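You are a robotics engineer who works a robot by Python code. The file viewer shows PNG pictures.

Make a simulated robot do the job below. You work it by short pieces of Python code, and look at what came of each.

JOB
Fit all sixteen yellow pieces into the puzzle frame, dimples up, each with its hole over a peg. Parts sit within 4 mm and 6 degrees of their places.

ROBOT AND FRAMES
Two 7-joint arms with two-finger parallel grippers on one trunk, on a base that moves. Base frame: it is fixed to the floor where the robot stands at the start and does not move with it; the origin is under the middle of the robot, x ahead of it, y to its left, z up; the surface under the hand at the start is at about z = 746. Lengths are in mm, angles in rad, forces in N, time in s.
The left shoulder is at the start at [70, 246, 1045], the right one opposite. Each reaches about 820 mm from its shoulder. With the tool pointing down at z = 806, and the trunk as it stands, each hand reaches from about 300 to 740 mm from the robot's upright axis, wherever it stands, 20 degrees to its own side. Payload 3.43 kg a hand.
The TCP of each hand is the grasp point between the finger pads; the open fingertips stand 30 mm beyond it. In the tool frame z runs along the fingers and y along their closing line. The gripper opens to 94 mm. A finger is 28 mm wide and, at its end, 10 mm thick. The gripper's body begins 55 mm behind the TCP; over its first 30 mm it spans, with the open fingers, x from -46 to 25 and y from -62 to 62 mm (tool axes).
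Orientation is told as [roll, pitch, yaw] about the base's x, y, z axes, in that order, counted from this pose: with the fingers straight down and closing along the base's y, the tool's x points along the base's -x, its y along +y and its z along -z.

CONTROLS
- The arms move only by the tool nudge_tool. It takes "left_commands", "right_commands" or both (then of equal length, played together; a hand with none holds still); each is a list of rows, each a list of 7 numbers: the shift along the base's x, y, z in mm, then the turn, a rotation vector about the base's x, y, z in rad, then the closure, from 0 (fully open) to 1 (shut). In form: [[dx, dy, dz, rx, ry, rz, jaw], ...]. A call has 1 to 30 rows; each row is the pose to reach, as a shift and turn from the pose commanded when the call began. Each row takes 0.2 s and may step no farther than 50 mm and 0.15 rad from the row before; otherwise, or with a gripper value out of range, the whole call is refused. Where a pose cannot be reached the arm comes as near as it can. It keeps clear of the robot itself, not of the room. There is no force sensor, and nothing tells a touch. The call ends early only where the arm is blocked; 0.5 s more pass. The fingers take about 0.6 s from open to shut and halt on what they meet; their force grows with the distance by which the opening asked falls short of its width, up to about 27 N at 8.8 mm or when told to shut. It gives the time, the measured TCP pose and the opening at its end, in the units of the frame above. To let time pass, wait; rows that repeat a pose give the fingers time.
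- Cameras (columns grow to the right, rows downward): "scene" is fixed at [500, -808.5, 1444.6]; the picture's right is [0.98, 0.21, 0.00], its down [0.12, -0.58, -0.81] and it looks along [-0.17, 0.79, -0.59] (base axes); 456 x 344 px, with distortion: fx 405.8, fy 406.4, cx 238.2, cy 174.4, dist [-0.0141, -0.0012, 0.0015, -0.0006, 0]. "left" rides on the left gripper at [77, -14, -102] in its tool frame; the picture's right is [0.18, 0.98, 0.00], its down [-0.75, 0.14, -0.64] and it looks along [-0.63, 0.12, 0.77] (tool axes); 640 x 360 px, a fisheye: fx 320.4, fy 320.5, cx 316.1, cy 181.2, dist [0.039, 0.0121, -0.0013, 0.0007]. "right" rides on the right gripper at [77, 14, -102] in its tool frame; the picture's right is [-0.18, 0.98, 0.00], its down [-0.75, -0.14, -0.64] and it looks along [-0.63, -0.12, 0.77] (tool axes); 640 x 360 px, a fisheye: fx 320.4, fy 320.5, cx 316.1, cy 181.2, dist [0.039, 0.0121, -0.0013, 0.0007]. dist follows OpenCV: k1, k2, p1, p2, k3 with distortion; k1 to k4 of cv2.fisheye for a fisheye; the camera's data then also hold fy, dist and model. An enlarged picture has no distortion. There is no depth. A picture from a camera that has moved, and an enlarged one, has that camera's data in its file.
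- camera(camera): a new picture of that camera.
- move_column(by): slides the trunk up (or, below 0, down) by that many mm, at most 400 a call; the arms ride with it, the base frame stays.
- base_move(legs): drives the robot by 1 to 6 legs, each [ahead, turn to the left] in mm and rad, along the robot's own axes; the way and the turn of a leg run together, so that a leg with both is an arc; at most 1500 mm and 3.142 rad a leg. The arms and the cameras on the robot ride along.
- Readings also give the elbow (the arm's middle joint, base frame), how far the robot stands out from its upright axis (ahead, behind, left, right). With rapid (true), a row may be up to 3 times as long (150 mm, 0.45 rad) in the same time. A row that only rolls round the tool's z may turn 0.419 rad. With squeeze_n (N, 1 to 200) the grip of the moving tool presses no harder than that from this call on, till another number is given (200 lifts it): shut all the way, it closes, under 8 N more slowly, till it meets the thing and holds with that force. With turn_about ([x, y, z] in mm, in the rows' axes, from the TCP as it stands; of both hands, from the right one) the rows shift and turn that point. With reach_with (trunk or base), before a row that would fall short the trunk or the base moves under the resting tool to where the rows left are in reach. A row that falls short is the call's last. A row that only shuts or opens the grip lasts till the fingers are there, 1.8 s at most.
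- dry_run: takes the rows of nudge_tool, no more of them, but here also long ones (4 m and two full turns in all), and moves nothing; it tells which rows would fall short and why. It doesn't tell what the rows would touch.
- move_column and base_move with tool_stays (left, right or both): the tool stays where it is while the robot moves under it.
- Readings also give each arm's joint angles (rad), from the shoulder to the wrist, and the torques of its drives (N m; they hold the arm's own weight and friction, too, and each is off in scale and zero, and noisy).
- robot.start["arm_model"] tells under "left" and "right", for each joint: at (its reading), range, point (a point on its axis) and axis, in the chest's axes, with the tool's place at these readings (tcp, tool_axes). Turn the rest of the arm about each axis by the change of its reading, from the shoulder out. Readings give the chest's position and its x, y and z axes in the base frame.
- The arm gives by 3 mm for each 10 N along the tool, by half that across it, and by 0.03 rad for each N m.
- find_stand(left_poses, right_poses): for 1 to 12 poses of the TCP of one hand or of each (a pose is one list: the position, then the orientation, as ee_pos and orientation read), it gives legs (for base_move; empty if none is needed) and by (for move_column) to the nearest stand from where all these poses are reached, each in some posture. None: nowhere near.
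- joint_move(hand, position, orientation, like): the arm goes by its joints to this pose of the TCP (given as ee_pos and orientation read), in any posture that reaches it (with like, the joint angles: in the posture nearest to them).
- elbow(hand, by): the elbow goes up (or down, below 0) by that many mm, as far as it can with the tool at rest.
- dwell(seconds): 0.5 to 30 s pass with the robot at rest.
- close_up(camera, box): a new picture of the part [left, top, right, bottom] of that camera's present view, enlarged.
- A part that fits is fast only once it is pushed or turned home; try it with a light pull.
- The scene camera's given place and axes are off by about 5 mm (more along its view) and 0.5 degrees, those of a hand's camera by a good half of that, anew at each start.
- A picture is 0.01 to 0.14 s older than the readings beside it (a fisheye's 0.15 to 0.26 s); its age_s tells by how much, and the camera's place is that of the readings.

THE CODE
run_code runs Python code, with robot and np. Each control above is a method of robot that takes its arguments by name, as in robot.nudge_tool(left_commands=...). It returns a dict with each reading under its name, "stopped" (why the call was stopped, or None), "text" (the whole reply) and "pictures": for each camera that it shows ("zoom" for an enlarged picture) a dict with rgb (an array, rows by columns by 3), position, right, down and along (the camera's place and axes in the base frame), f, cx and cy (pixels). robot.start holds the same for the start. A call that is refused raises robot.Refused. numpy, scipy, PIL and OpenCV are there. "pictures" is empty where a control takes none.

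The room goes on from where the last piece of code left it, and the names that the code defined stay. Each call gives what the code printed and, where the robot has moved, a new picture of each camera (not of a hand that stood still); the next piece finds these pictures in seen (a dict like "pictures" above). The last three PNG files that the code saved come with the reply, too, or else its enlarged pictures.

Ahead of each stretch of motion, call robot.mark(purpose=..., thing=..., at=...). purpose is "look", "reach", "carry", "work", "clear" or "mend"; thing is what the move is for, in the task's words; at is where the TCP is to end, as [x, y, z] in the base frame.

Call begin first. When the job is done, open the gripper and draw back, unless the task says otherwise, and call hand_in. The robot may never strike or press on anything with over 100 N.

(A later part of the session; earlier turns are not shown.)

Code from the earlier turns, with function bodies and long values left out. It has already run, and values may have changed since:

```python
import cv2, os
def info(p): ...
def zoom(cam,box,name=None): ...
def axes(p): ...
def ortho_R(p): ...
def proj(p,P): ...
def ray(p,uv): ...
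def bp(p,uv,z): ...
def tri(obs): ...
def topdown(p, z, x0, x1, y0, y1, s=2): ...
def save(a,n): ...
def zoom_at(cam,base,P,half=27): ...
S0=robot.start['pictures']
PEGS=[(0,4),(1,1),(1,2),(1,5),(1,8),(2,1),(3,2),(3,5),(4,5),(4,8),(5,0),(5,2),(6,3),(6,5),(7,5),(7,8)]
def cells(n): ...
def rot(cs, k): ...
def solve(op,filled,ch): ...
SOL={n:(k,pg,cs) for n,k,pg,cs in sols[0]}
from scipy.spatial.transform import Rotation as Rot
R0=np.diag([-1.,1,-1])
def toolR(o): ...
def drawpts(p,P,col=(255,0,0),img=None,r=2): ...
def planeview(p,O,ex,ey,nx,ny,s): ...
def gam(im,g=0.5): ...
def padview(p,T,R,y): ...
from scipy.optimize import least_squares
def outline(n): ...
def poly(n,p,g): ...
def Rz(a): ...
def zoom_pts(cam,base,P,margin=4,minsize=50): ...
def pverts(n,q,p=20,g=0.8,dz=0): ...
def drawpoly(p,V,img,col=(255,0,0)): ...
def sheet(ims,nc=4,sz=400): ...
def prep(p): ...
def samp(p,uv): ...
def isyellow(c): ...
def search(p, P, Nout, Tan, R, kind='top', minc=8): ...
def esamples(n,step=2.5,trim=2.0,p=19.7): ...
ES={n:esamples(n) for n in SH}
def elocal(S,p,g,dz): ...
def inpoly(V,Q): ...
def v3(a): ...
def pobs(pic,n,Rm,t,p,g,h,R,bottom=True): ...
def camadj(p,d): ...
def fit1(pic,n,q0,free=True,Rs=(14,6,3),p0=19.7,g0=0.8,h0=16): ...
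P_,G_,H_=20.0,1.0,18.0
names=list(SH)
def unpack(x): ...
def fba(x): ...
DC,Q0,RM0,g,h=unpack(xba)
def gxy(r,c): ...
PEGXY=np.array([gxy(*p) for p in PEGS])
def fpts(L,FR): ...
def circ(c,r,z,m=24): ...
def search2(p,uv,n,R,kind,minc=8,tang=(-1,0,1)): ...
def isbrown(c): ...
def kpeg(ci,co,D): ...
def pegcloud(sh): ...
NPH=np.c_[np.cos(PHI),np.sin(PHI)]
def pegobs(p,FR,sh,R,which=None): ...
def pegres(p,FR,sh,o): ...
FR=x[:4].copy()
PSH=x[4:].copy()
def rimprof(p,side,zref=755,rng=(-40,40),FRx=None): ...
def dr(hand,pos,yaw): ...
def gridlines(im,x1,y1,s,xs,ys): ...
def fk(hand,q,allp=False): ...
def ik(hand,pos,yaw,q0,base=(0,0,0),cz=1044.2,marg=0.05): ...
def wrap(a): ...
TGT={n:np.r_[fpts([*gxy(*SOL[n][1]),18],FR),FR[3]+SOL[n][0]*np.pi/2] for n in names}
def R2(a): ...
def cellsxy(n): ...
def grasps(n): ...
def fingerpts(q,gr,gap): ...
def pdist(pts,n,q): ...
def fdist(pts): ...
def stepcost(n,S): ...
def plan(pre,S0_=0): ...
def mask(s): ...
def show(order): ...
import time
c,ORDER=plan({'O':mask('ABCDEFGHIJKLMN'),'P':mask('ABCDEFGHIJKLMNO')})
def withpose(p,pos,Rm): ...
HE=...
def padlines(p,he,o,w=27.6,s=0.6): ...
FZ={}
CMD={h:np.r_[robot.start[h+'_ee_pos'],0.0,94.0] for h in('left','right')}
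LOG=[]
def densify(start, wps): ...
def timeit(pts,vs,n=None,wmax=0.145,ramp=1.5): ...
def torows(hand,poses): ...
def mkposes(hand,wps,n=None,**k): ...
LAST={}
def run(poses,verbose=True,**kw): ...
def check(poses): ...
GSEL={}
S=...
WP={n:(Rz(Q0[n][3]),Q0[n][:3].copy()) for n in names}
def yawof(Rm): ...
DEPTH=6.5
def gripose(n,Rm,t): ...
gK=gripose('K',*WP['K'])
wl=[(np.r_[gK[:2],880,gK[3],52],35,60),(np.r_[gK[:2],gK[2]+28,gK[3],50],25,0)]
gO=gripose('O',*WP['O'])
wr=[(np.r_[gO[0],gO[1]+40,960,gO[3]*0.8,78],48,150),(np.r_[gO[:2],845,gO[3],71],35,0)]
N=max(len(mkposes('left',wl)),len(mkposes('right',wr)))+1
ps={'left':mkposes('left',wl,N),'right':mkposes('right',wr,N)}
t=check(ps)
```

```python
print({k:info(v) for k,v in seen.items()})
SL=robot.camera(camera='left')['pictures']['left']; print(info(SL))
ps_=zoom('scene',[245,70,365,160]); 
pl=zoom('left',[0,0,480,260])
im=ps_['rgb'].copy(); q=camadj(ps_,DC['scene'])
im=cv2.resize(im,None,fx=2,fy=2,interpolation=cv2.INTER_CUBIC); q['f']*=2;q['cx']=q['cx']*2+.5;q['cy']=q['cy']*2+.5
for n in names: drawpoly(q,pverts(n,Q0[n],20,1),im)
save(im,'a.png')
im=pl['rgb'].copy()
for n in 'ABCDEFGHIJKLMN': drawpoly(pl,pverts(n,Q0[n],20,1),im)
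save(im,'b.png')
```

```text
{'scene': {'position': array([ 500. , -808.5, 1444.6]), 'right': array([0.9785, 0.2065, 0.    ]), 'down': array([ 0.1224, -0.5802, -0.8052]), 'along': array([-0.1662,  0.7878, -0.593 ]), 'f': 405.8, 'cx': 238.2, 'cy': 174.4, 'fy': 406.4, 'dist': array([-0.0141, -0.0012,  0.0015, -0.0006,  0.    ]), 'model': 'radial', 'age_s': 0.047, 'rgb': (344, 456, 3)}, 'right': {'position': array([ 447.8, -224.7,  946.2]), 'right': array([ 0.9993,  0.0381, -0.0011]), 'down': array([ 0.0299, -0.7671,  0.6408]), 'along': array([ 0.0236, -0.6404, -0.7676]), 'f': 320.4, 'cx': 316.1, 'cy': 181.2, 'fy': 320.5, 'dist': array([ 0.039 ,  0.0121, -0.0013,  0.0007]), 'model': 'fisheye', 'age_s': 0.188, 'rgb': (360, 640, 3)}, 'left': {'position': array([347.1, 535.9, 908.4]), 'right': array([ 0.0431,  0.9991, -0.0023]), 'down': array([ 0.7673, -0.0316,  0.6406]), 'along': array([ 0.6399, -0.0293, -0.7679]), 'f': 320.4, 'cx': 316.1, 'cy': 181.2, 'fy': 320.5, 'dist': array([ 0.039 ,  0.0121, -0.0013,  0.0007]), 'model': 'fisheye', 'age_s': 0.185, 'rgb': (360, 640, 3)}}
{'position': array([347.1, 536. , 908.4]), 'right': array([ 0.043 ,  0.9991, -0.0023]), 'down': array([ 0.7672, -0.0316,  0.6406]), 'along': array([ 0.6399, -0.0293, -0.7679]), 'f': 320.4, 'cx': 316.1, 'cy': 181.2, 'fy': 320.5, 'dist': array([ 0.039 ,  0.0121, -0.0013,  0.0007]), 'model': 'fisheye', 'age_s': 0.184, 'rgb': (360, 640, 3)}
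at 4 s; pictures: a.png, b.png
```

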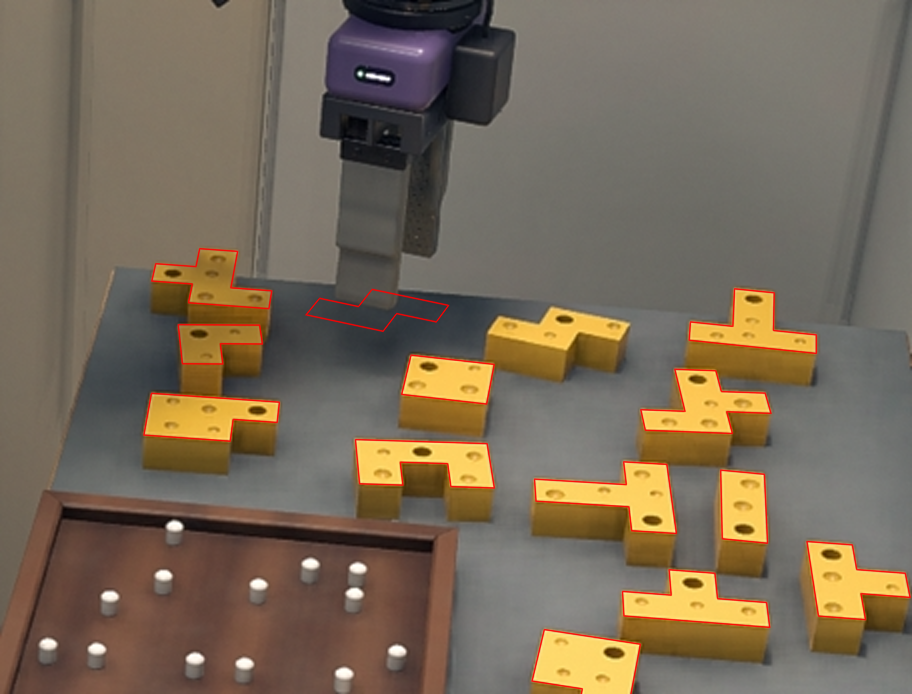

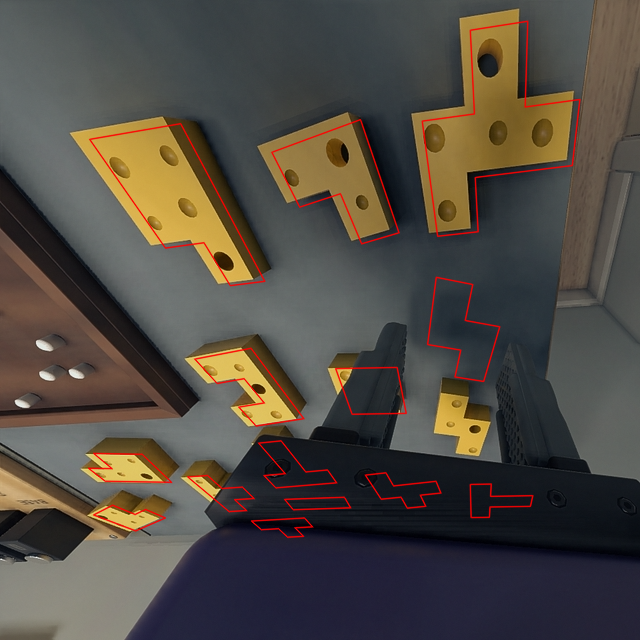

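```python
PLACED=[]
def snap(hand,wide=True):
    base=robot.camera(camera=hand)['pictures'][hand]
    boxes=[[60,0,580,200]]
    boxes+=[[u,v,u+160,v+160] for u in(80,240,400) for v in (60,)]+[[u,0,u+200,40] for u in(20,220,420)]
    T=[robot.close_up(camera=hand,box=b)['pictures']['zoom'] for b in boxes]
    for t in T: prep(t)
    return dict(hand=hand,base=base,tiles=T)
def toolpose_read(hand,r=None):
    r=LAST if r is None else r
    return toolR(r[hand+'_orientation']),np.array(r[hand+'_ee_pos'],float)
def cam_from_tool(hand,Rt,T): return HE[hand]['R']@Rt.T, T+Rt@HE[hand]['t']
def tool_from_cam(hand,Rc,C):
    Rt=Rc.T@HE[hand]['R']; return Rt,C-Rt@HE[hand]['t']
def boxes_piece(n,Rm,t,infl=0): return [(Rm@np.r_[c,-9]+t,Rm,np.array([10+infl,10+infl,9+infl])) for c in cellsxy(n)]
def boxes_hand(Rt,T,o):
    B=[]
    def bx(x0,x1,y0,y1,z0,z1): B.append((T+Rt@np.array([x0+x1,y0+y1,z0+z1])/2,Rt,np.abs([x1-x0,y1-y0,z1-z0])/2))
    for s in(1,-1):
        bx(-15,15,s*(o/2-1.0),s*(o/2+13),5,31); bx(-16,16,s*(o/2-3),s*(o/2+22),-60,15)
    bx(-46,26,-66,66,-140,-52); return B
def boxes_rim():
    Rf=Rz(FR[3]); return [(fpts([sx*85.5,sy*95.5,-2],FR),Rf,np.array([5 if sx else 90.5,5 if sy else 100.5,10])) for sx,sy in((1,0),(-1,0),(0,1),(0,-1))]
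def occluded(P,C,B):
    occ=np.zeros(len(P),bool)
    for c,Rm,h in B:
        o=(P-c)@Rm; d=(C-P)@Rm; d=np.where(np.abs(d)<1e-9,1e-9,d)
        t1=(-h-o)/d;t2=(h-o)/d; tn=np.minimum(t1,t2).max(1);tf=np.maximum(t1,t2).min(1)
        occ|=(tn<tf)&(tf>0)&(tn<1)
    return occ
def tilepick(tiles,P,coarse):
    best=np.full(len(P),-1);bf=np.zeros(len(P))
    for i,t in enumerate(tiles):
        if coarse and i>0 and len(tiles)>1 and coarse==2: break
        uv=proj(t,P);H,W=t['rgb'].shape[:2]
        ok=(uv[:,0]>10)&(uv[:,0]<W-10)&(uv[:,1]>10)&(uv[:,1]<H-10)&((P-t['position'])@t['along']>10)&(t['f']>bf)
        best[ok]=i;bf[ok]=t['f']
    return best
def nrm(t,uv): return (uv-[t['cx'],t['cy']])/t['f']
def collect(sn,Rc,C,W,o,R,coarse,held=None,use=None,pegs=True):
    tiles=[withpose(t,C,Rc) for t in sn['tiles']]; hand=sn['hand']
    Bh=boxes_hand(*tool_from_cam(hand,Rc,C),o) if hand in HE else []
    Bp={n:boxes_piece(n,*W[n],infl=(0.7 if n==held else 0)) for n in W}; Br=boxes_rim()
    obs={};cnt={}
    for n in (W if use is None else use):
        Rm,t=W[n]; S=ES[n]; parts=[]
        if np.linalg.norm(t-C)>330 and hand in HE: continue
        near=[b for m in W if m!=n and (np.linalg.norm(W[m][1]-t)<130 or m==held) for b in Bp[m]]+boxes_piece(n,Rm,t)+Br+Bh
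        tot=0
        for dz,kind in((0,'top'),(-H_,'bot')):
            if kind=='bot' and n in PLACED and n!=held: continue
            L=elocal(S,P_,0.95,dz); P=L@Rm.T+t; No=v3(S[:,4:6])@Rm.T;Ta=v3(S[:,2:4])@Rm.T
            Pt=P+(Rm[:,2]*0.15 if kind=='top' else No*0.7+Rm[:,2]*0.2)
            vis=~occluded(Pt,C,near)
            if kind=='bot':
                v=C-P; vis&=np.sum(v*No,1)/np.linalg.norm(v,axis=1)>0.12
            b=tilepick(tiles,P,coarse); b[~vis]=-1; tot+=(b>=0).sum()
            for i in set(b)-{-1}:
                s=b==i; ok,uv,nn=search(tiles[i],P[s],No[s],Ta[s],R,kind)
                parts.append(np.c_[L[s][ok],nrm(tiles[i],uv[ok]),nn[ok],np.full(ok.sum(),tiles[i]['f']*(1 if kind=='top' else 0.6))])
        cnt[n]=tot
        if parts and sum(map(len,parts)): obs[n]=np.vstack(parts)
    if pegs:
        cl=pegcloud(PSH); parts=[]; allB=[b for m in W for b in Bp[m] if np.linalg.norm(W[m][1][:2]-FR[:2])<180]+Bh; tot=0
        covered={SOL[n][1] for n in PLACED}
        for k,c in enumerate(PEGXY):
            if PEGS[k] in covered: continue
            L=cl+np.r_[c,0]; X=fpts(L,FR); b=tilepick(tiles,X[-1:],coarse)[0]
            if b<0: continue
            uv=proj(tiles[b],X); j=(uv@NPH.T).argmax(0)
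            vis=(cl[j,2]>0.1)&~occluded(X[j],C,allB); tot+=vis.sum()
            ok,m=search2(tiles[b],uv[j],NPH,R,kpeg2); ok&=vis
            parts.append(np.c_[L[j][ok],nrm(tiles[b],m[ok]),NPH[ok],np.full(ok.sum(),tiles[b]['f']*0.8)])
        cnt['frame']=tot
        if parts and sum(map(len,parts)): obs['frame']=np.vstack(parts)
    return obs,cnt
def kpeg2(ci,co,D): return (D[...,2]<0)&(ci[...,2]>0.72*ci[...,0])&(ci[...,2]>co[...,2]+15)&(co[...,2]<0.95*co[...,0])
def rv(v): return Rot.from_rotvec(v).as_matrix()
def locate(sn,Rc0,C0,o,held=None,free=(),stages=((2,10),(2,5),(0,8),(0,4),(0,2.5)),W0=None,csig=(3,0.012),sig=0.1,use=None,pegs=True,framesig=0.02):
    # held: name whose pose W0[held] is given for camera pose (Rc0,C0) and rides with the camera
    W0=dict(WP if W0 is None else W0); F0=(Rz(FR[3]),FR[:3].copy())
    X={'cam':np.zeros(6)}
    piv=C0+Rc0[2]*150
    def pose(k,x,xc):
        Rm,t=F0 if k=='frame' else W0[k]
        if k=='frame': c=t
        else: c=Rm@np.r_[cellsxy(k).mean(0),0]+t
        D=rv(x[3:]); Rm,t=D@Rm,c+D@(t-c)+x[:3]
        if k==held: Dc=rv(xc[3:]); Rm,t=Dc@Rm,piv+Dc@(t-piv)+xc[:3]
        return Rm,t
    def cam(xc): D=rv(xc[3:]); return Rc0@D.T,piv+D@(C0-piv)+xc[:3]
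    def sg(k):
        if k=='cam': return np.r_[[csig[0]]*3,[csig[1]]*3]
        if k==held: return np.array([2,2,2,.02,.02,.02])
        if k in free: return free[k] if isinstance(free,dict) else np.array([5,5,.02,2e-4,2e-4,.1])
        if k=='frame': return np.array([1,1,1,.01,.01,.01])*framesig
        return np.array([sig,sig,.03,3e-4,3e-4,sig/30])
    for coarse,R in stages:
        Rc,C=cam(X['cam']); W={n:pose(n,X.get(n,np.zeros(6)),X['cam']) for n in W0}
        obs,cnt=collect(sn,Rc,C,W,o,R,coarse,held,use,pegs)
        keys=['cam']+list(obs)
        for k in keys: X.setdefault(k,np.zeros(6))
        def res(k,x,xc):
            Rc,C=cam(xc);Rm,t=pose(k,x,xc);ob=obs[k]; c=(ob[:,:3]@Rm.T+t-C)@Rc.T
            return np.sum((c[:,:2]/c[:,2:]-ob[:,3:5])*ob[:,5:7],1)*ob[:,7]
        for it in range(6):
            fs=max(0.5,R/2.5*0.6**it); n6=6*len(keys); Hm=np.zeros((n6,n6));g=np.zeros(n6); eps=np.array([1e-3]*3+[1e-5]*3)
            for i,k in enumerate(keys):
                s=1/sg(k)**2; Hm[6*i:6*i+6,6*i:6*i+6]+=np.diag(s); g[6*i:6*i+6]+=s*X[k]
                if k=='cam': continue
                r0=res(k,X[k],X['cam']); w=1/(1+(r0/fs)**2)/max(1.0,fs)**2/1.0
                J=np.stack([(res(k,X[k],X['cam']+np.eye(6)[a]*eps[a])-r0)/eps[a] for a in range(6)]+[(res(k,X[k]+np.eye(6)[a]*eps[a],X['cam'])-r0)/eps[a] for a in range(6)],1)
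                ix=np.r_[0:6,6*i:6*i+6]; Hm[np.ix_(ix,ix)]+=J.T@(J*w[:,None]); g[ix]+=J.T@(w*r0)
            dx=-np.linalg.solve(Hm,g)
            for i,k in enumerate(keys): X[k]=X[k]+dx[6*i:6*i+6]
    Rc,C=cam(X['cam']); W={n:pose(n,X.get(n,np.zeros(6)),X['cam']) for n in W0}
    st={}
    for k in cnt:
        if k in obs:
            r0=res(k,X[k],X['cam']); st[k]=(int((np.abs(r0)<1.0).sum()),int(cnt[k]),round(float(np.median(np.abs(r0))),2))
        elif cnt[k]: st[k]=(0,int(cnt[k]),9)
    out=dict(Rc=Rc,C=C,W=W,st=st,X=X,sd=np.sqrt(np.diag(np.linalg.inv(Hm))).reshape(-1,6),keys=keys,obs=obs,F=pose('frame',X.get('frame',np.zeros(6)),X['cam']))
    if sn['hand'] in HE: out['Rt'],out['T']=tool_from_cam(sn['hand'],Rc,C)
    return out
def overlay(sn,L,idx=(0,2),o=None,fn='o.png',extra=None):
    ims=[]
    for i in idx:
        t=withpose(sn['tiles'][i],L['C'],L['Rc']); im=t['rgb'].copy()
        for k,ob in L['obs'].items():
            Rm,tt=L['F'] if k=='frame' else L['W'][k]; P=ob[:,:3]@Rm.T+tt; c=(P-L['C'])@L['Rc'].T
            r0=np.sum((c[:,:2]/c[:,2:]-ob[:,3:5])*ob[:,5:7],1)*ob[:,7]
            for uv,e in zip(proj(t,P),r0): cv2.circle(im,(int(round(uv[0])),int(round(uv[1]))),1,(0,0,255) if abs(e)<1 else (255,0,0),-1)
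        if o is not None:
            for sg in(1,-1): drawpoly(t,np.array([[13.8,sg*o/2,10],[13.8,sg*o/2,30],[-13.8,sg*o/2,30],[-13.8,sg*o/2,10]])@L['Rt'].T+L['T'],im,(0,255,0))
        if extra is not None:
            for V in extra: drawpoly(t,V,im,(255,0,255))
        ims.append(im)
    save(np.hstack(ims),fn)
def eul(Rt): return Rot.from_matrix(Rt@R0.T).as_euler('xyz')
# new place of K from the scene picture
hk=bp(camadj(ps_,DC['scene']),np.array([564/2,319/2]),754.9); print(hk)
WP['K']=(Rz(np.radians(-12)),hk)
sn=snap('left'); t0=time.time()
Rc0,C0=cam_from_tool('left',*toolpose_read('left'))
L=locate(sn,Rc0,C0,50,free=['K']); print(time.time()-t0,L['st'])
print('tool',L['T'],eul(L['Rt']),'K',L['W']['K'][1],np.degrees(yawof(L['W']['K'][0])),L['sd'][0])
overlay(sn,L,o=50); SN1,L1=sn,L
```

```text
[514.68622702 541.7537849  754.9       ]
1.1330716609954834 {'J': (101, 101, 0.04), 'K': (22, 52, 0.12), 'L': (86, 86, 0.11), 'M': (61, 73, 0.03), 'N': (89, 97, 0.05)}
tool [426.50079784 532.5835562  805.9417176 ] [-0.00291028  0.00017502 -0.22847635] K [512.50667879 540.00466578 754.89975896] -13.033178880926178 [0.09252281 0.08623628 0.15151837 0.00096717 0.00109407 0.00064974]
at 4 s; pictures: o.png
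```

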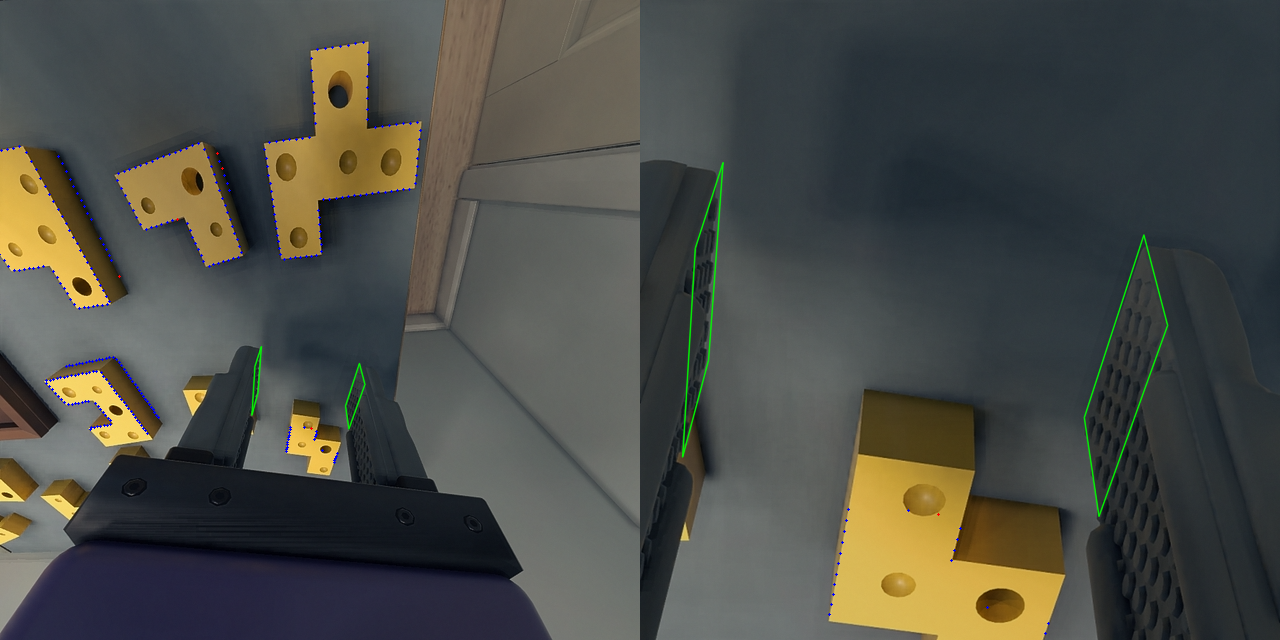

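```python
t2=withpose(sn['tiles'][2],L['C'],L['Rc']); print(bp(t2,np.array([360.,605]),754.9))
pk=zoom('scene',[290,90,340,130]); q=camadj(pk,DC['scene']); im=pk['rgb'].copy()
drawpoly(q,pverts('K',np.r_[hk,np.radians(-13)],20,1),im)
pk2=zoom('left',[260,130,380,250]); q2=withpose(pk2,L['C'],L['Rc']); im2=pk2['rgb'].copy()
drawpoly(q2,pverts('K',np.r_[hk,np.radians(-13)],20,1),im2)
save(sheet([im,im2],2,640),'a.png'); print(robot.camera(camera='scene')['text'])
```

```text
[502.27778704 542.42178904 754.9       ]
taken
at 4 s; pictures: a.png
```

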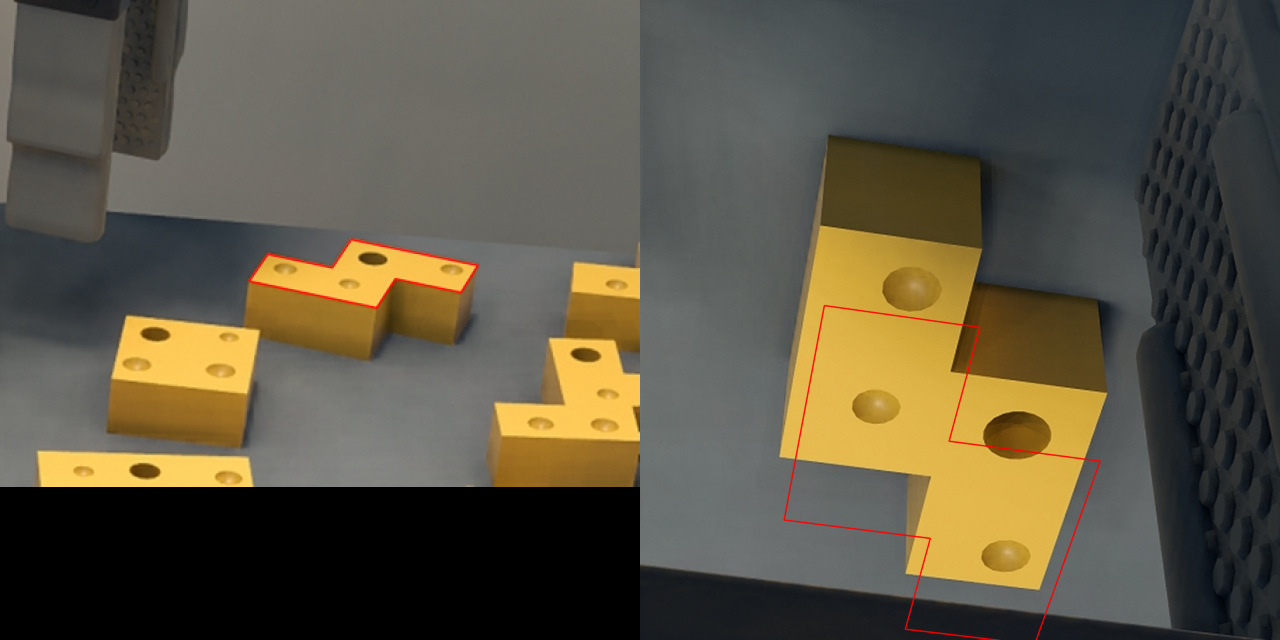

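```python
r=robot.dwell(seconds=1.0); LAST.update({k:v for k,v in r.items() if k!='pictures'}); print(r['t'],r['left_ee_pos'],r['left_orientation'])
pk=zoom('scene',[280,85,360,145]); q=camadj(pk,DC['scene']); im=pk['rgb'].copy()
for n in names: drawpoly(q,pverts(n,np.r_[WP[n][1],yawof(WP[n][0])],20,1),im)
pk2=zoom('left',[260,130,380,250]); q2=withpose(pk2,L['C'],L['Rc']); im2=pk2['rgb'].copy()
drawpoly(q2,pverts('K',np.r_[hk,np.radians(-13)],20,1),im2)
save(sheet([im,im2],2,640),'a.png')
```

```text
4.9 [425.8, 531.6, 808.1] [-0.004, -0.001, -0.228]
at 5 s; pictures: scene, a.png
```

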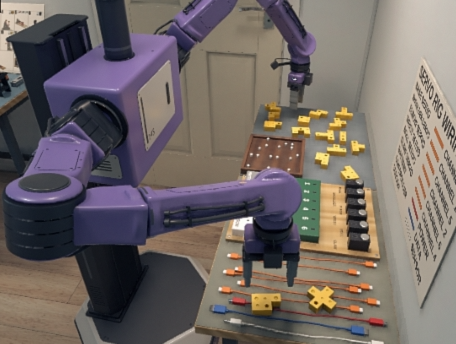

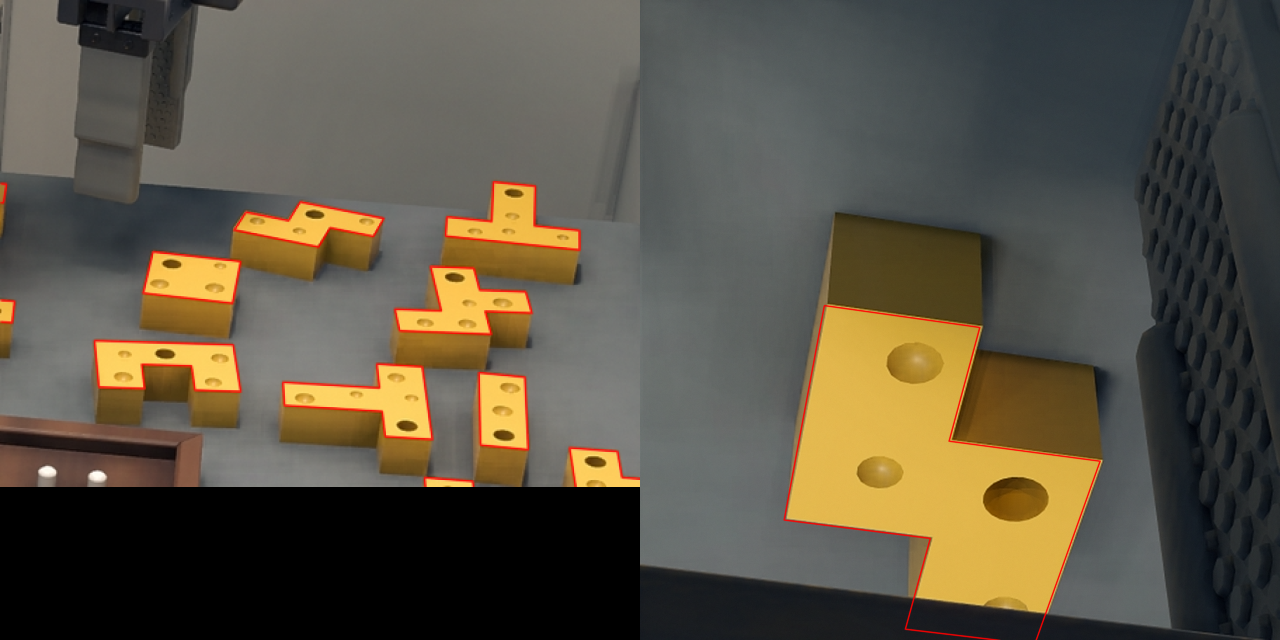

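```python
sn=snap('left'); L=locate(sn,L['Rc'],L['C'],50,free=['K']); print(L['st'])
print('tool',L['T'],eul(L['Rt']),'K',L['W']['K'][1],np.degrees(yawof(L['W']['K'][0])))
SN1,L1=sn,L; WP['K']=L['W']['K']
snr=snap('right'); Rc0,C0=cam_from_tool('right',*toolpose_read('right'))
Lr=locate(snr,Rc0,C0,71,csig=(5,0.012),stages=((2,20),(2,10),(2,5),(0,8),(0,4),(0,2.5))); print(Lr['st'],Lr['T'],eul(Lr['Rt']),LAST['right_ee_pos'],LAST['right_orientation'])
overlay(snr,Lr,o=71)
for h,o in(('left',50),('right',70.9)):
    base=withpose(S0[h],HE[h]['t'],HE[h]['R'])
    for sg in(1,-1):
        FZ[h,sg,2]=zoom_pts(h,base,np.array([[x,sg*(o/2+.6),z] for x in(-14,14) for z in(5,30)]),margin=5)
save(sheet([padlines(FZ[h,sg,2],HE[h],o) for h,o in(('left',50),('right',70.9)) for sg in(-1,1)],2,640),'s.png')
```

```text
{'J': (102, 102, 0.04), 'K': (50, 50, 0.05), 'L': (86, 86, 0.11), 'M': (60, 73, 0.04), 'N': (93, 97, 0.05)}
tool [426.55349876 532.59223988 806.06838804] [-0.00274698  0.00012843 -0.22857613] K [514.6298901  542.04476248 754.89970847] -13.061876063010823
{'O': (81, 97, 0.07), 'P': (101, 105, 0.09)} [ 453.40674916 -301.60118263  843.92796095] [-0.00226701  0.0017908  -1.34898712] [451.7, -303.8, 845.1] [0.001, 0.002, -1.347]
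at 5 s; pictures: o.png, s.png
```

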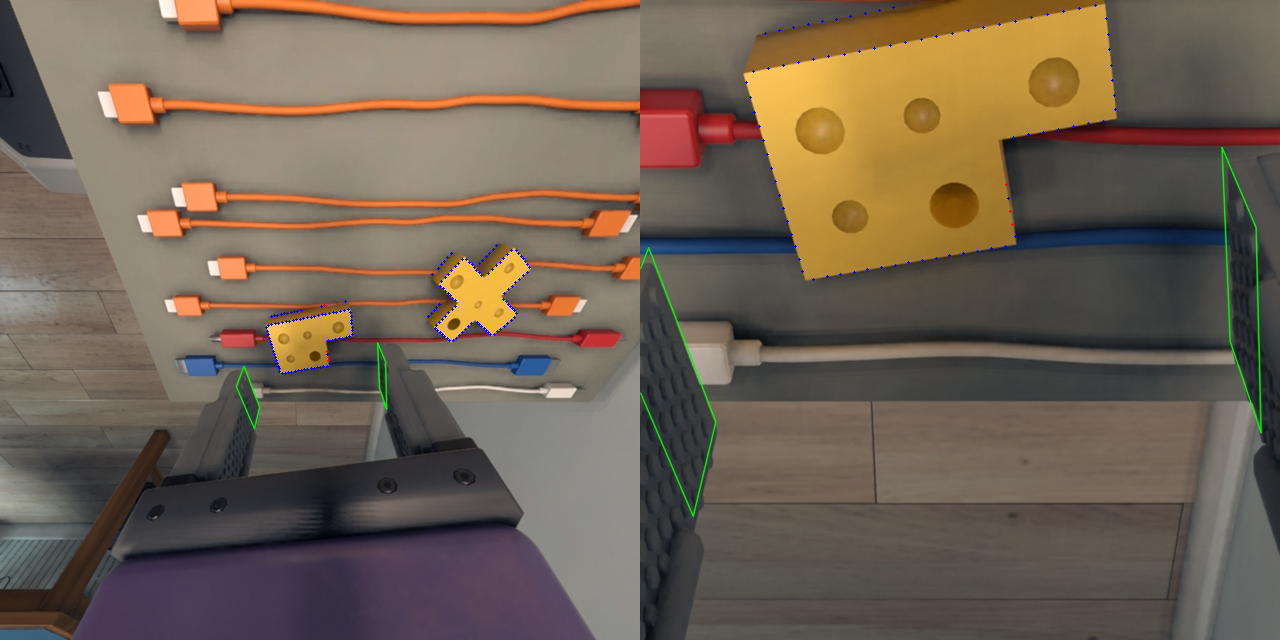

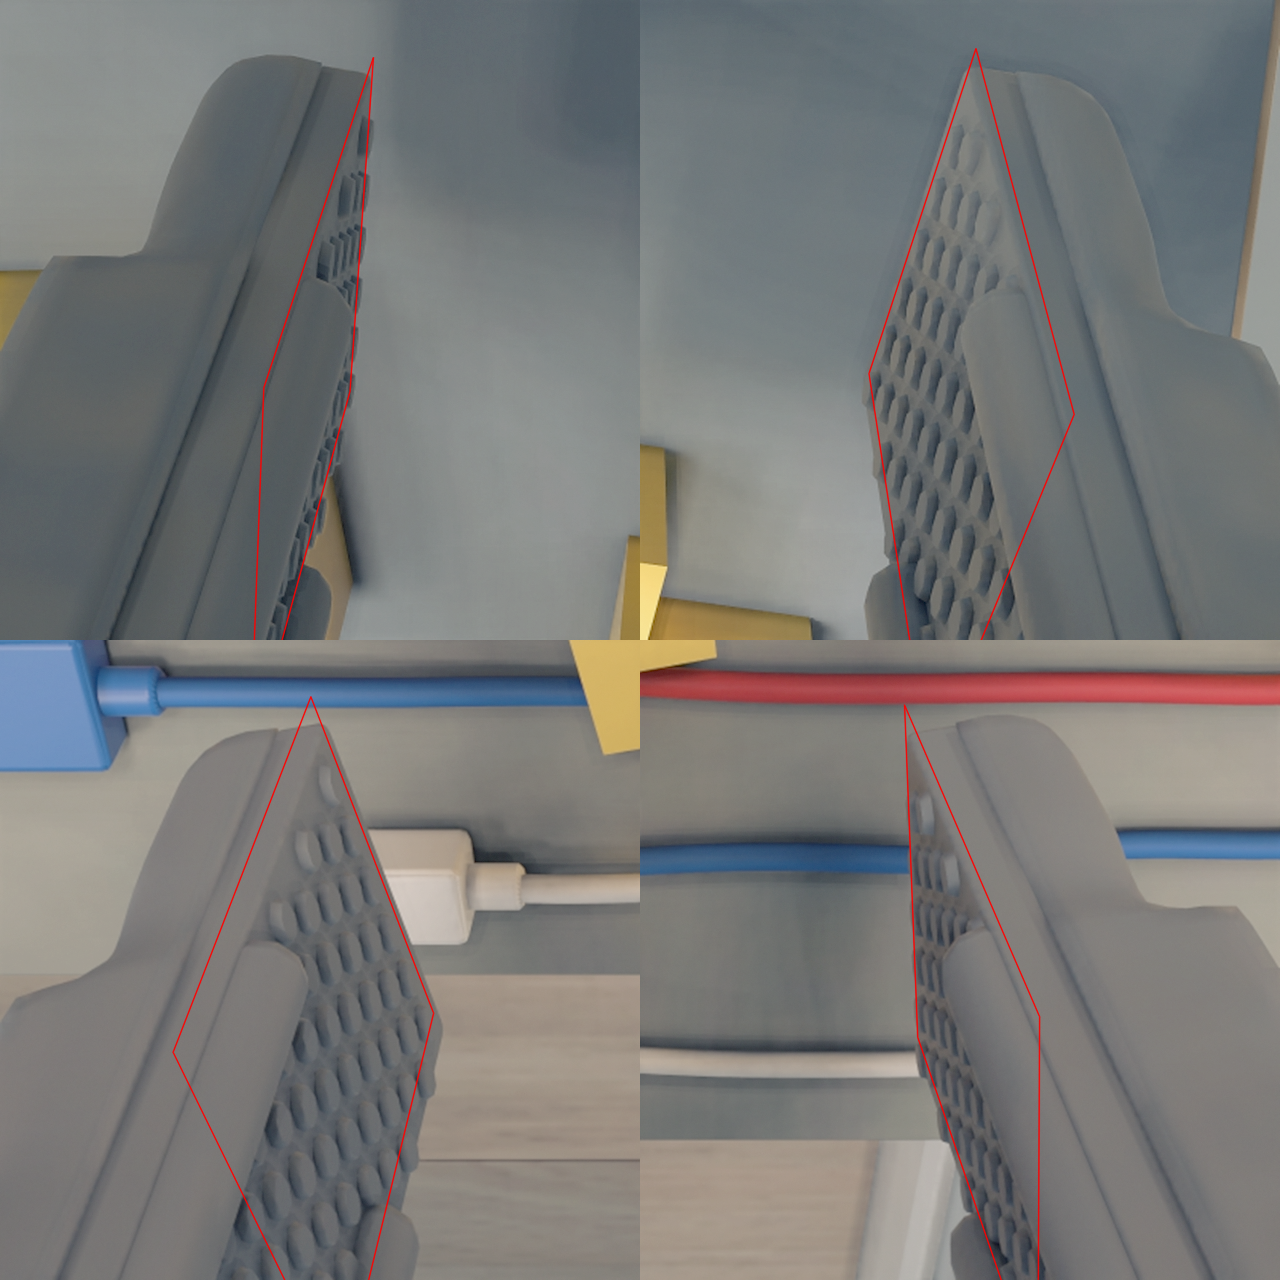

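```python
FO=[(('left',-1),94.0,dict(a=(390,98),b=(404,400),c=(346,89),d=(31,258))),
(('left',1),94.0,dict(a=(312,80),b=(181,377),c=(357,86))),
(('right',-1),94.0,dict(a=(332,92),b=(462,388),c=(290,97))),
(('right',1),94.0,dict(a=(257,107),b=(251,403),c=(305,98),d=(606,267))),
(('left',-1,2),50.,dict(a=(370,74),c=(322,63),d=(51,256))),
(('left',1,2),50.,dict(a=(327,68),b=(224,385),c=(380,72),d=(621,347))),
(('right',-1,2),71.,dict(a=(323,84),b=(441,385),c=(279,90),d=(17,360))),
(('right',1,2),71.,dict(a=(268,93),b=(278,400),c=(319,84),d=(598,266)))]
def ff(x):
    out=[]
    for key,o,d in FO:
        i=0 if key[0]=='left' else 6; sg=key[1]
        q=withpose(FZ[key],HE[key[0]]['t']+x[i:i+3],HE[key[0]]['R']@rv(x[i+3:i+6]).T)
        M=dict(a=(x[12],x[13],29.8),b=(-x[12]-0.2,x[13],29.6),c=x[14:17],d=x[17:20])
        for k,uv in d.items():
            m=M[k]; out.append((proj(q,np.array([m[0],sg*(o/2+m[1]),m[2]]))-uv)/(4 if k=='b' else 1.5))
    out+=[x[3:6]/0.002,x[9:12]/0.002]
    return np.concatenate(out)
r=least_squares(ff,np.r_[np.zeros(12),13,0,13,3,30,13,15,10],x_scale='jac'); x=r.x
print(np.round(x,3),np.round(np.sqrt(np.diag(np.linalg.inv(r.jac.T@r.jac))),3),np.sqrt(np.mean(r.fun**2)))
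print(HE['left']['t']+x[:3],HE['right']['t']+x[6:9])
```

```text
[ 1.303 -0.055 -1.329  0.001  0.    -0.002  2.373 -0.057 -1.243 -0.    -0.001  0.    13.25   0.867 13.142  4.381 30.312 13.239 14.768  0.928] [0.346 0.258 0.426 0.001 0.002 0.001 0.351 0.29  0.423 0.002 0.002 0.001 0.085 0.122 0.262 0.134 0.453 0.323 0.198 0.502] 0.8470985687592898
[  78.80267434  -11.15463626 -100.82944541] [  81.37313219   13.9431498  -106.24263489]
at 5 s; pictures: none, as the robot has not moved
```

```python
for h,i in(('left',0),('right',6)):
    HE[h]['t']=HE[h]['t']+x[i:i+3]; HE[h]['R']=HE[h]['R']@rv(x[i+3:i+6]).T
OFF={}
def toolmeas(hand,L):
    Rt,T=tool_from_cam(hand,L['Rc'],L['C']); return np.r_[T,CMD[hand][3]+wrap(eul(Rt)[2]-CMD[hand][3])],eul(Rt)[:2]
HIST=[]
def setoff(hand,L,tag=''):
    m,tl=toolmeas(hand,L); OFF[hand]=m-CMD[hand][:4]
    rd=np.r_[LAST[hand+'_ee_pos'],CMD[hand][3]+wrap(LAST[hand+'_orientation'][2]-CMD[hand][3])]
    HIST.append(dict(hand=hand,tag=tag,cmd=CMD[hand].copy(),m=m,tilt=tl,rd=rd,ro=LAST[hand+'_orientation'],q=LAST[hand+'_joint angles']))
    print(' %s tool'%tag,np.round(m[:3],2),'yaw %.2f'%np.degrees(m[3]),'tilt',np.round(tl,4),'| meas-cmd',np.round(OFF[hand][:3],2),'%.4f'%OFF[hand][3],'| meas-read',np.round((m-rd)[:3],2),'%.4f'%(m-rd)[3])
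setoff('left',L1,'K0'); setoff('right',Lr,'O0')
def guess(hand):
    m=CMD[hand][:4]+OFF[hand]; return cam_from_tool(hand,Rz(m[3])@R0,m[:3])
def tocmd(hand,m,o): return np.r_[m[:4]-OFF[hand],o]
gK=gripose('K',*WP['K'])
robot.mark(purpose='reach',thing='yellow S piece',at=[float(v) for v in gK[:3]])
c=tocmd('left',gK,49)
ps={'left':mkposes('left',[(c+[-10,0,28,0,0],30,15),(c+[0,0,18,0,0],20,0)])}
r=run(ps)
sn=snap('left'); L=locate(sn,*guess('left'),49,free=['K']); print(L['st']); setoff('left',L,'K1')
print('K moved',L['W']['K'][1]-WP['K'][1],np.degrees(yawof(L['W']['K'][0]))); overlay(sn,L,o=49)
```

```text
K0 tool [427.89 532.28 804.79] yaw -13.20 tilt [-0.0019 -0.0004] | meas-cmd [ 2.38 -0.64 -1.57] 0.0006 | meas-read [ 2.09  0.68 -3.31] -0.0024
 O0 tool [ 453.99 -303.82  842.62] yaw -77.28 tilt [-0.0023  0.0026] | meas-cmd [ 2.08 -0.16 -2.38] -0.0025 | meas-read [ 2.29 -0.02 -2.48] -0.0017
left 5 rows t 6.3 cmd [509.99 532.94 797.97  -0.23  49.  ] read [509.2, 531.6, 799.3] [-0.001, -0.003, -0.228] 48.7 q [2.204, 0.321, -0.51, 1.344, 0.581, -1.011, -0.716] chest z 1044.5
{'A': (28, 28, 0.1), 'B': (23, 23, 0.11), 'E': (81, 88, 0.05), 'F': (5, 5, 0.04), 'I': (75, 75, 0.1), 'J': (102, 104, 0.07), 'K': (85, 86, 0.11)}
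 K1 tool [511.6  531.61 797.65] yaw -13.14 tilt [-0.0012 -0.0021] | meas-cmd [ 1.61 -1.33 -0.32] -0.0008 | meas-read [ 2.4   0.01 -1.65] -0.0014
K moved [ 0.0410173  -0.00183247 -0.00251107] -13.073691755822944
at 6 s; pictures: scene, left, o.png
```

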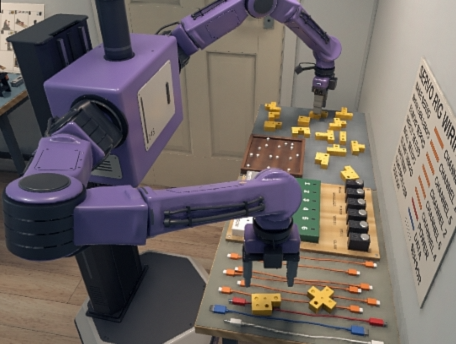

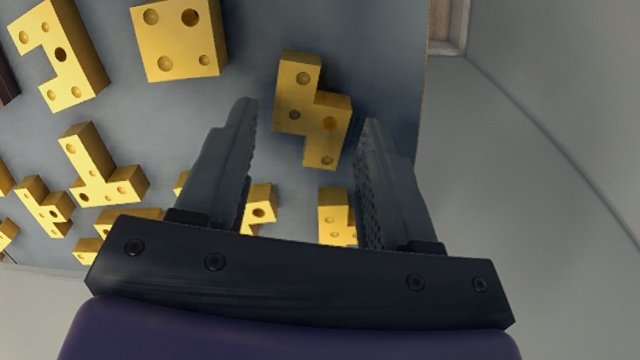

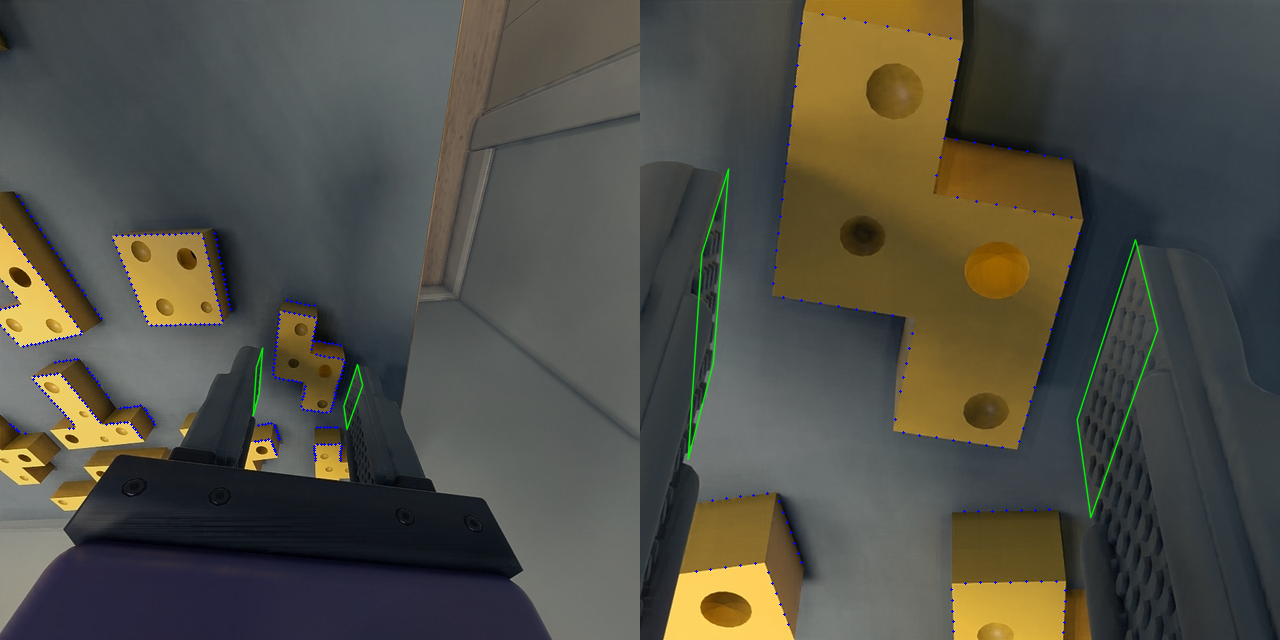

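```python
WP['K']=L['W']['K']
def descend_close(hand,n):
    g=gripose(n,*WP[n]); g[3]=CMD[hand][3]+wrap(g[3]-CMD[hand][3]); c=tocmd(hand,g,CMD[hand][4])
    p=mkposes(hand,[(c,12,0)]); cl=c.copy(); cl[4]=GSEL[n]['w']-10
    return np.vstack([p,c,cl])
r=run({'left':descend_close('left','K')})
sn=snap('left'); L=locate(sn,*guess('left'),39,held='K'); print(L['st']); setoff('left',L,'K2')
def inhand(L,n):
    Rm,t=L['W'][n]; gr=GSEL[n]; c=L['Rt'].T@(Rm@np.r_[gr['c'],0]+t-L['T']); Rr=L['Rt'].T@Rm@Rz(gr['k']*np.pi/2)@R0
    print(' in hand: grip centre (tool)',np.round(c,2),'depth %.2f'%(30-c[2]),'rot',np.round(np.degrees(Rot.from_matrix(Rr).as_rotvec()),2))
    return L['Rt'].T@Rm,L['Rt'].T@(t-L['T'])
IH=inhand(L,'K'); print(L['W']['K'][1]-WP['K'][1]); overlay(sn,L,o=39)
```

```text
left 6 rows t 8.0 cmd [510.8  533.63 778.72  -0.23  29.  ] read [508.7, 531.3, 778.0] [0.0, -0.003, -0.228] 38.7 q [2.157, 0.337, -0.487, 1.325, 0.576, -0.974, -0.73] chest z 1044.4
{'A': (5, 5, 0.12), 'B': (6, 6, 0.06), 'E': (54, 54, 0.06), 'I': (75, 75, 0.09), 'J': (71, 81, 0.05), 'K': (54, 61, 0.04)}
 K2 tool [513.2  532.23 776.25] yaw -13.21 tilt [ 0.0005 -0.004 ] | meas-cmd [ 2.4  -1.4  -2.47] -0.0032 | meas-read [ 4.5   0.93 -1.75] -0.0025
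 in hand: grip centre (tool) [ 0.38  0.03 21.14] depth 8.86 rot [-0.26  0.31 -0.02]
[0.53425207 0.02291629 0.26256111]
at 8 s; pictures: scene, left, o.png
```

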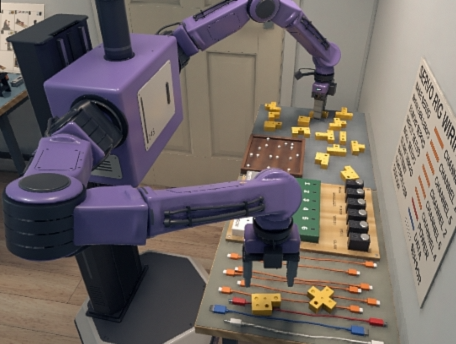

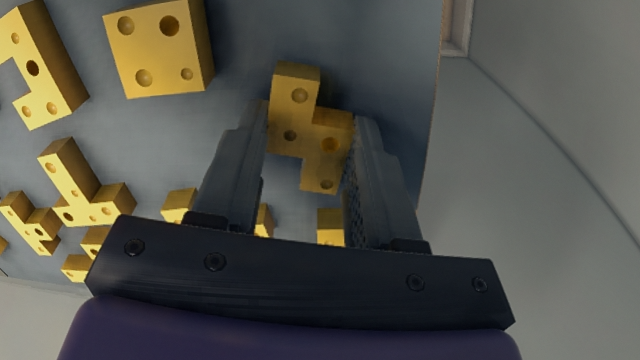

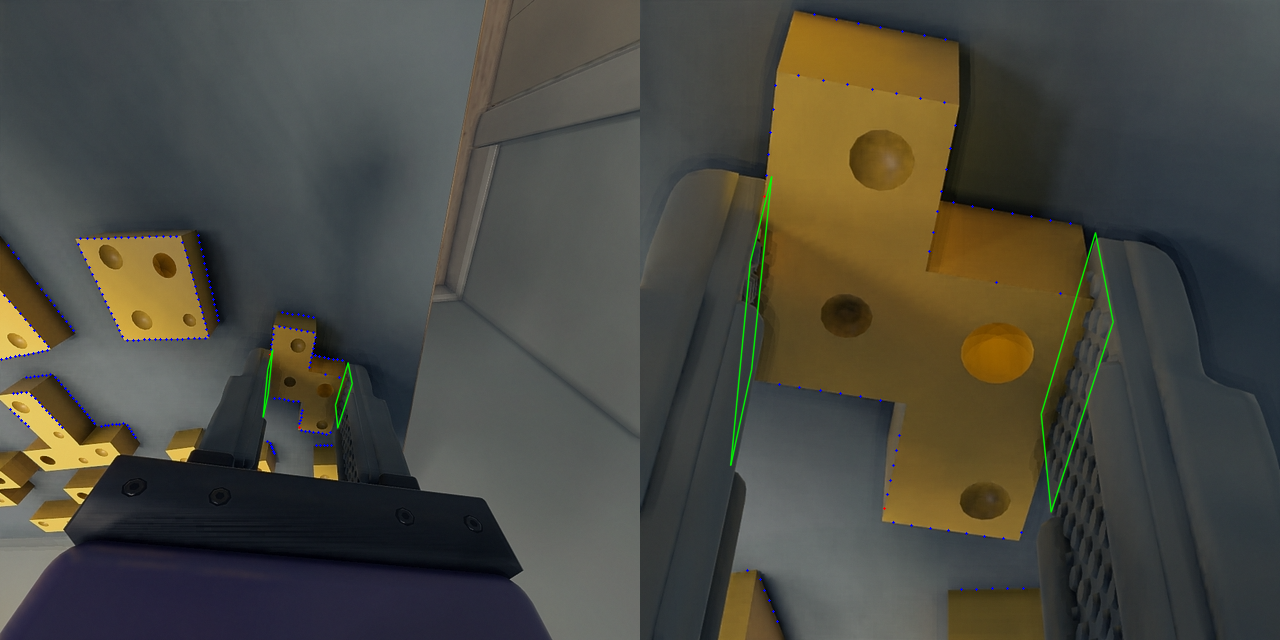

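```python
def tgtpose(n): return Rz(FR[3]+SOL[n][0]*np.pi/2),fpts([*gxy(*SOL[n][1]),18],FR)
def perr(n,Rm,t,tg=None):
    Rg,tg_=tgtpose(n) if tg is None else tg; cb=np.r_[cellsxy(n).mean(0),-18]
    return np.r_[(Rm@cb+t)-(Rg@cb+tg_),wrap(yawof(Rm)-yawof(Rg))]
def place_meas(hand,n,m,Rm,t,height,dxy=(0,0),dyaw=0,turn=None):
    # m: tool pose (x,y,z,yaw) in the map; Rm,t: piece pose there. Returns the tool pose that puts the piece at its place + height
    Rg,tg=tgtpose(n); cb=np.r_[cellsxy(n).mean(0),-18]
    d=wrap(yawof(Rg)+dyaw-yawof(Rm))
    if turn is not None: d=turn+wrap(d-turn)
    return np.r_[Rg@cb+tg+np.r_[dxy,height]-Rz(d)@(Rm@cb+t-m[:3]),m[3]+d]
def heldW(hand,n,IH):
    m=CMD[hand][:4]+OFF[hand]; Rt=Rz(m[3])@R0; W=dict(WP); W[n]=(Rt@IH[0],m[:3]+Rt@IH[1]); return W
def carry_path(hand,c,ztr=None):
    a=CMD[hand].copy(); ztr=max(c[2]+14,824) if ztr is None else ztr
    up=a.copy(); up[2]=ztr; ov=c.copy(); ov[2]=ztr
    return mkposes(hand,[(up,20,22),(ov,45,18),(c,12,0)])
def look_held(hand,n,tag,ov=True,**k):
    global IH
    sn=snap(hand); L=locate(sn,*guess(hand),GSEL[n]['w'],held=n,W0=heldW(hand,n,IH),**k); print(L['st']); setoff(hand,L,tag)
    IH=inhand(L,n); e=perr(n,*L['W'][n]); Rm=L['W'][n][0]
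    print(' piece error xy',np.round(e[:2],2),'height %.2f yaw %.2f deg'%(e[2],np.degrees(e[3])),'tilt',np.round(np.degrees(Rm[:2,2]),2),'sd',np.round(L['sd'][0][:3],2))
    if ov: overlay(sn,L,o=GSEL[n]['w'],extra=[pverts(n,TGT[n],20,1,-18)])
    return sn,L
m,_=toolmeas('left',L)
mt=place_meas('left','K',m,*L['W']['K'],15); c=tocmd('left',mt,CMD['left'][4]); print(c)
ps={'left':carry_path('left',c)}; print(check(ps))
robot.mark(purpose='carry',thing='yellow S piece',at=[float(mt[0]),float(mt[1]),float(mt[2]-15)])
r=run(ps)
sn,L=look_held('left','K','K3')
```

```text
[341.13180491 241.43493909 805.10766008   0.03961263  29.        ]
every row is in reach
left 13 rows t 11.4 cmd [341.13 241.43 805.11   0.04  29.  ] read [339.7, 238.5, 805.5] [0.0, 0.003, 0.04] 38.7 q [2.759, -0.209, -0.017, 2.433, 0.679, -0.438, -0.321] chest z 1044.6
{'J': (12, 12, 0.11), 'K': (57, 61, 0.05), 'M': (51, 51, 0.16), 'N': (101, 106, 0.04), 'frame': (40, 40, 0.14)}
 K3 tool [343.23 239.76 803.04] yaw 1.86 tilt [0.0014 0.0008] | meas-cmd [ 2.1  -1.67 -2.07] -0.0072 | meas-read [ 3.53  1.26 -2.46] -0.0076
 in hand: grip centre (tool) [ 0.39 -0.08 21.06] depth 8.94 rot [-0.24  0.41  0.03]
 piece error xy [-0.53 -0.35] height 15.48 yaw -0.28 deg tilt [ 0.47 -0.31] sd [0.08 0.07 0.1 ]
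at 11 s; pictures: scene, left, o.png
```

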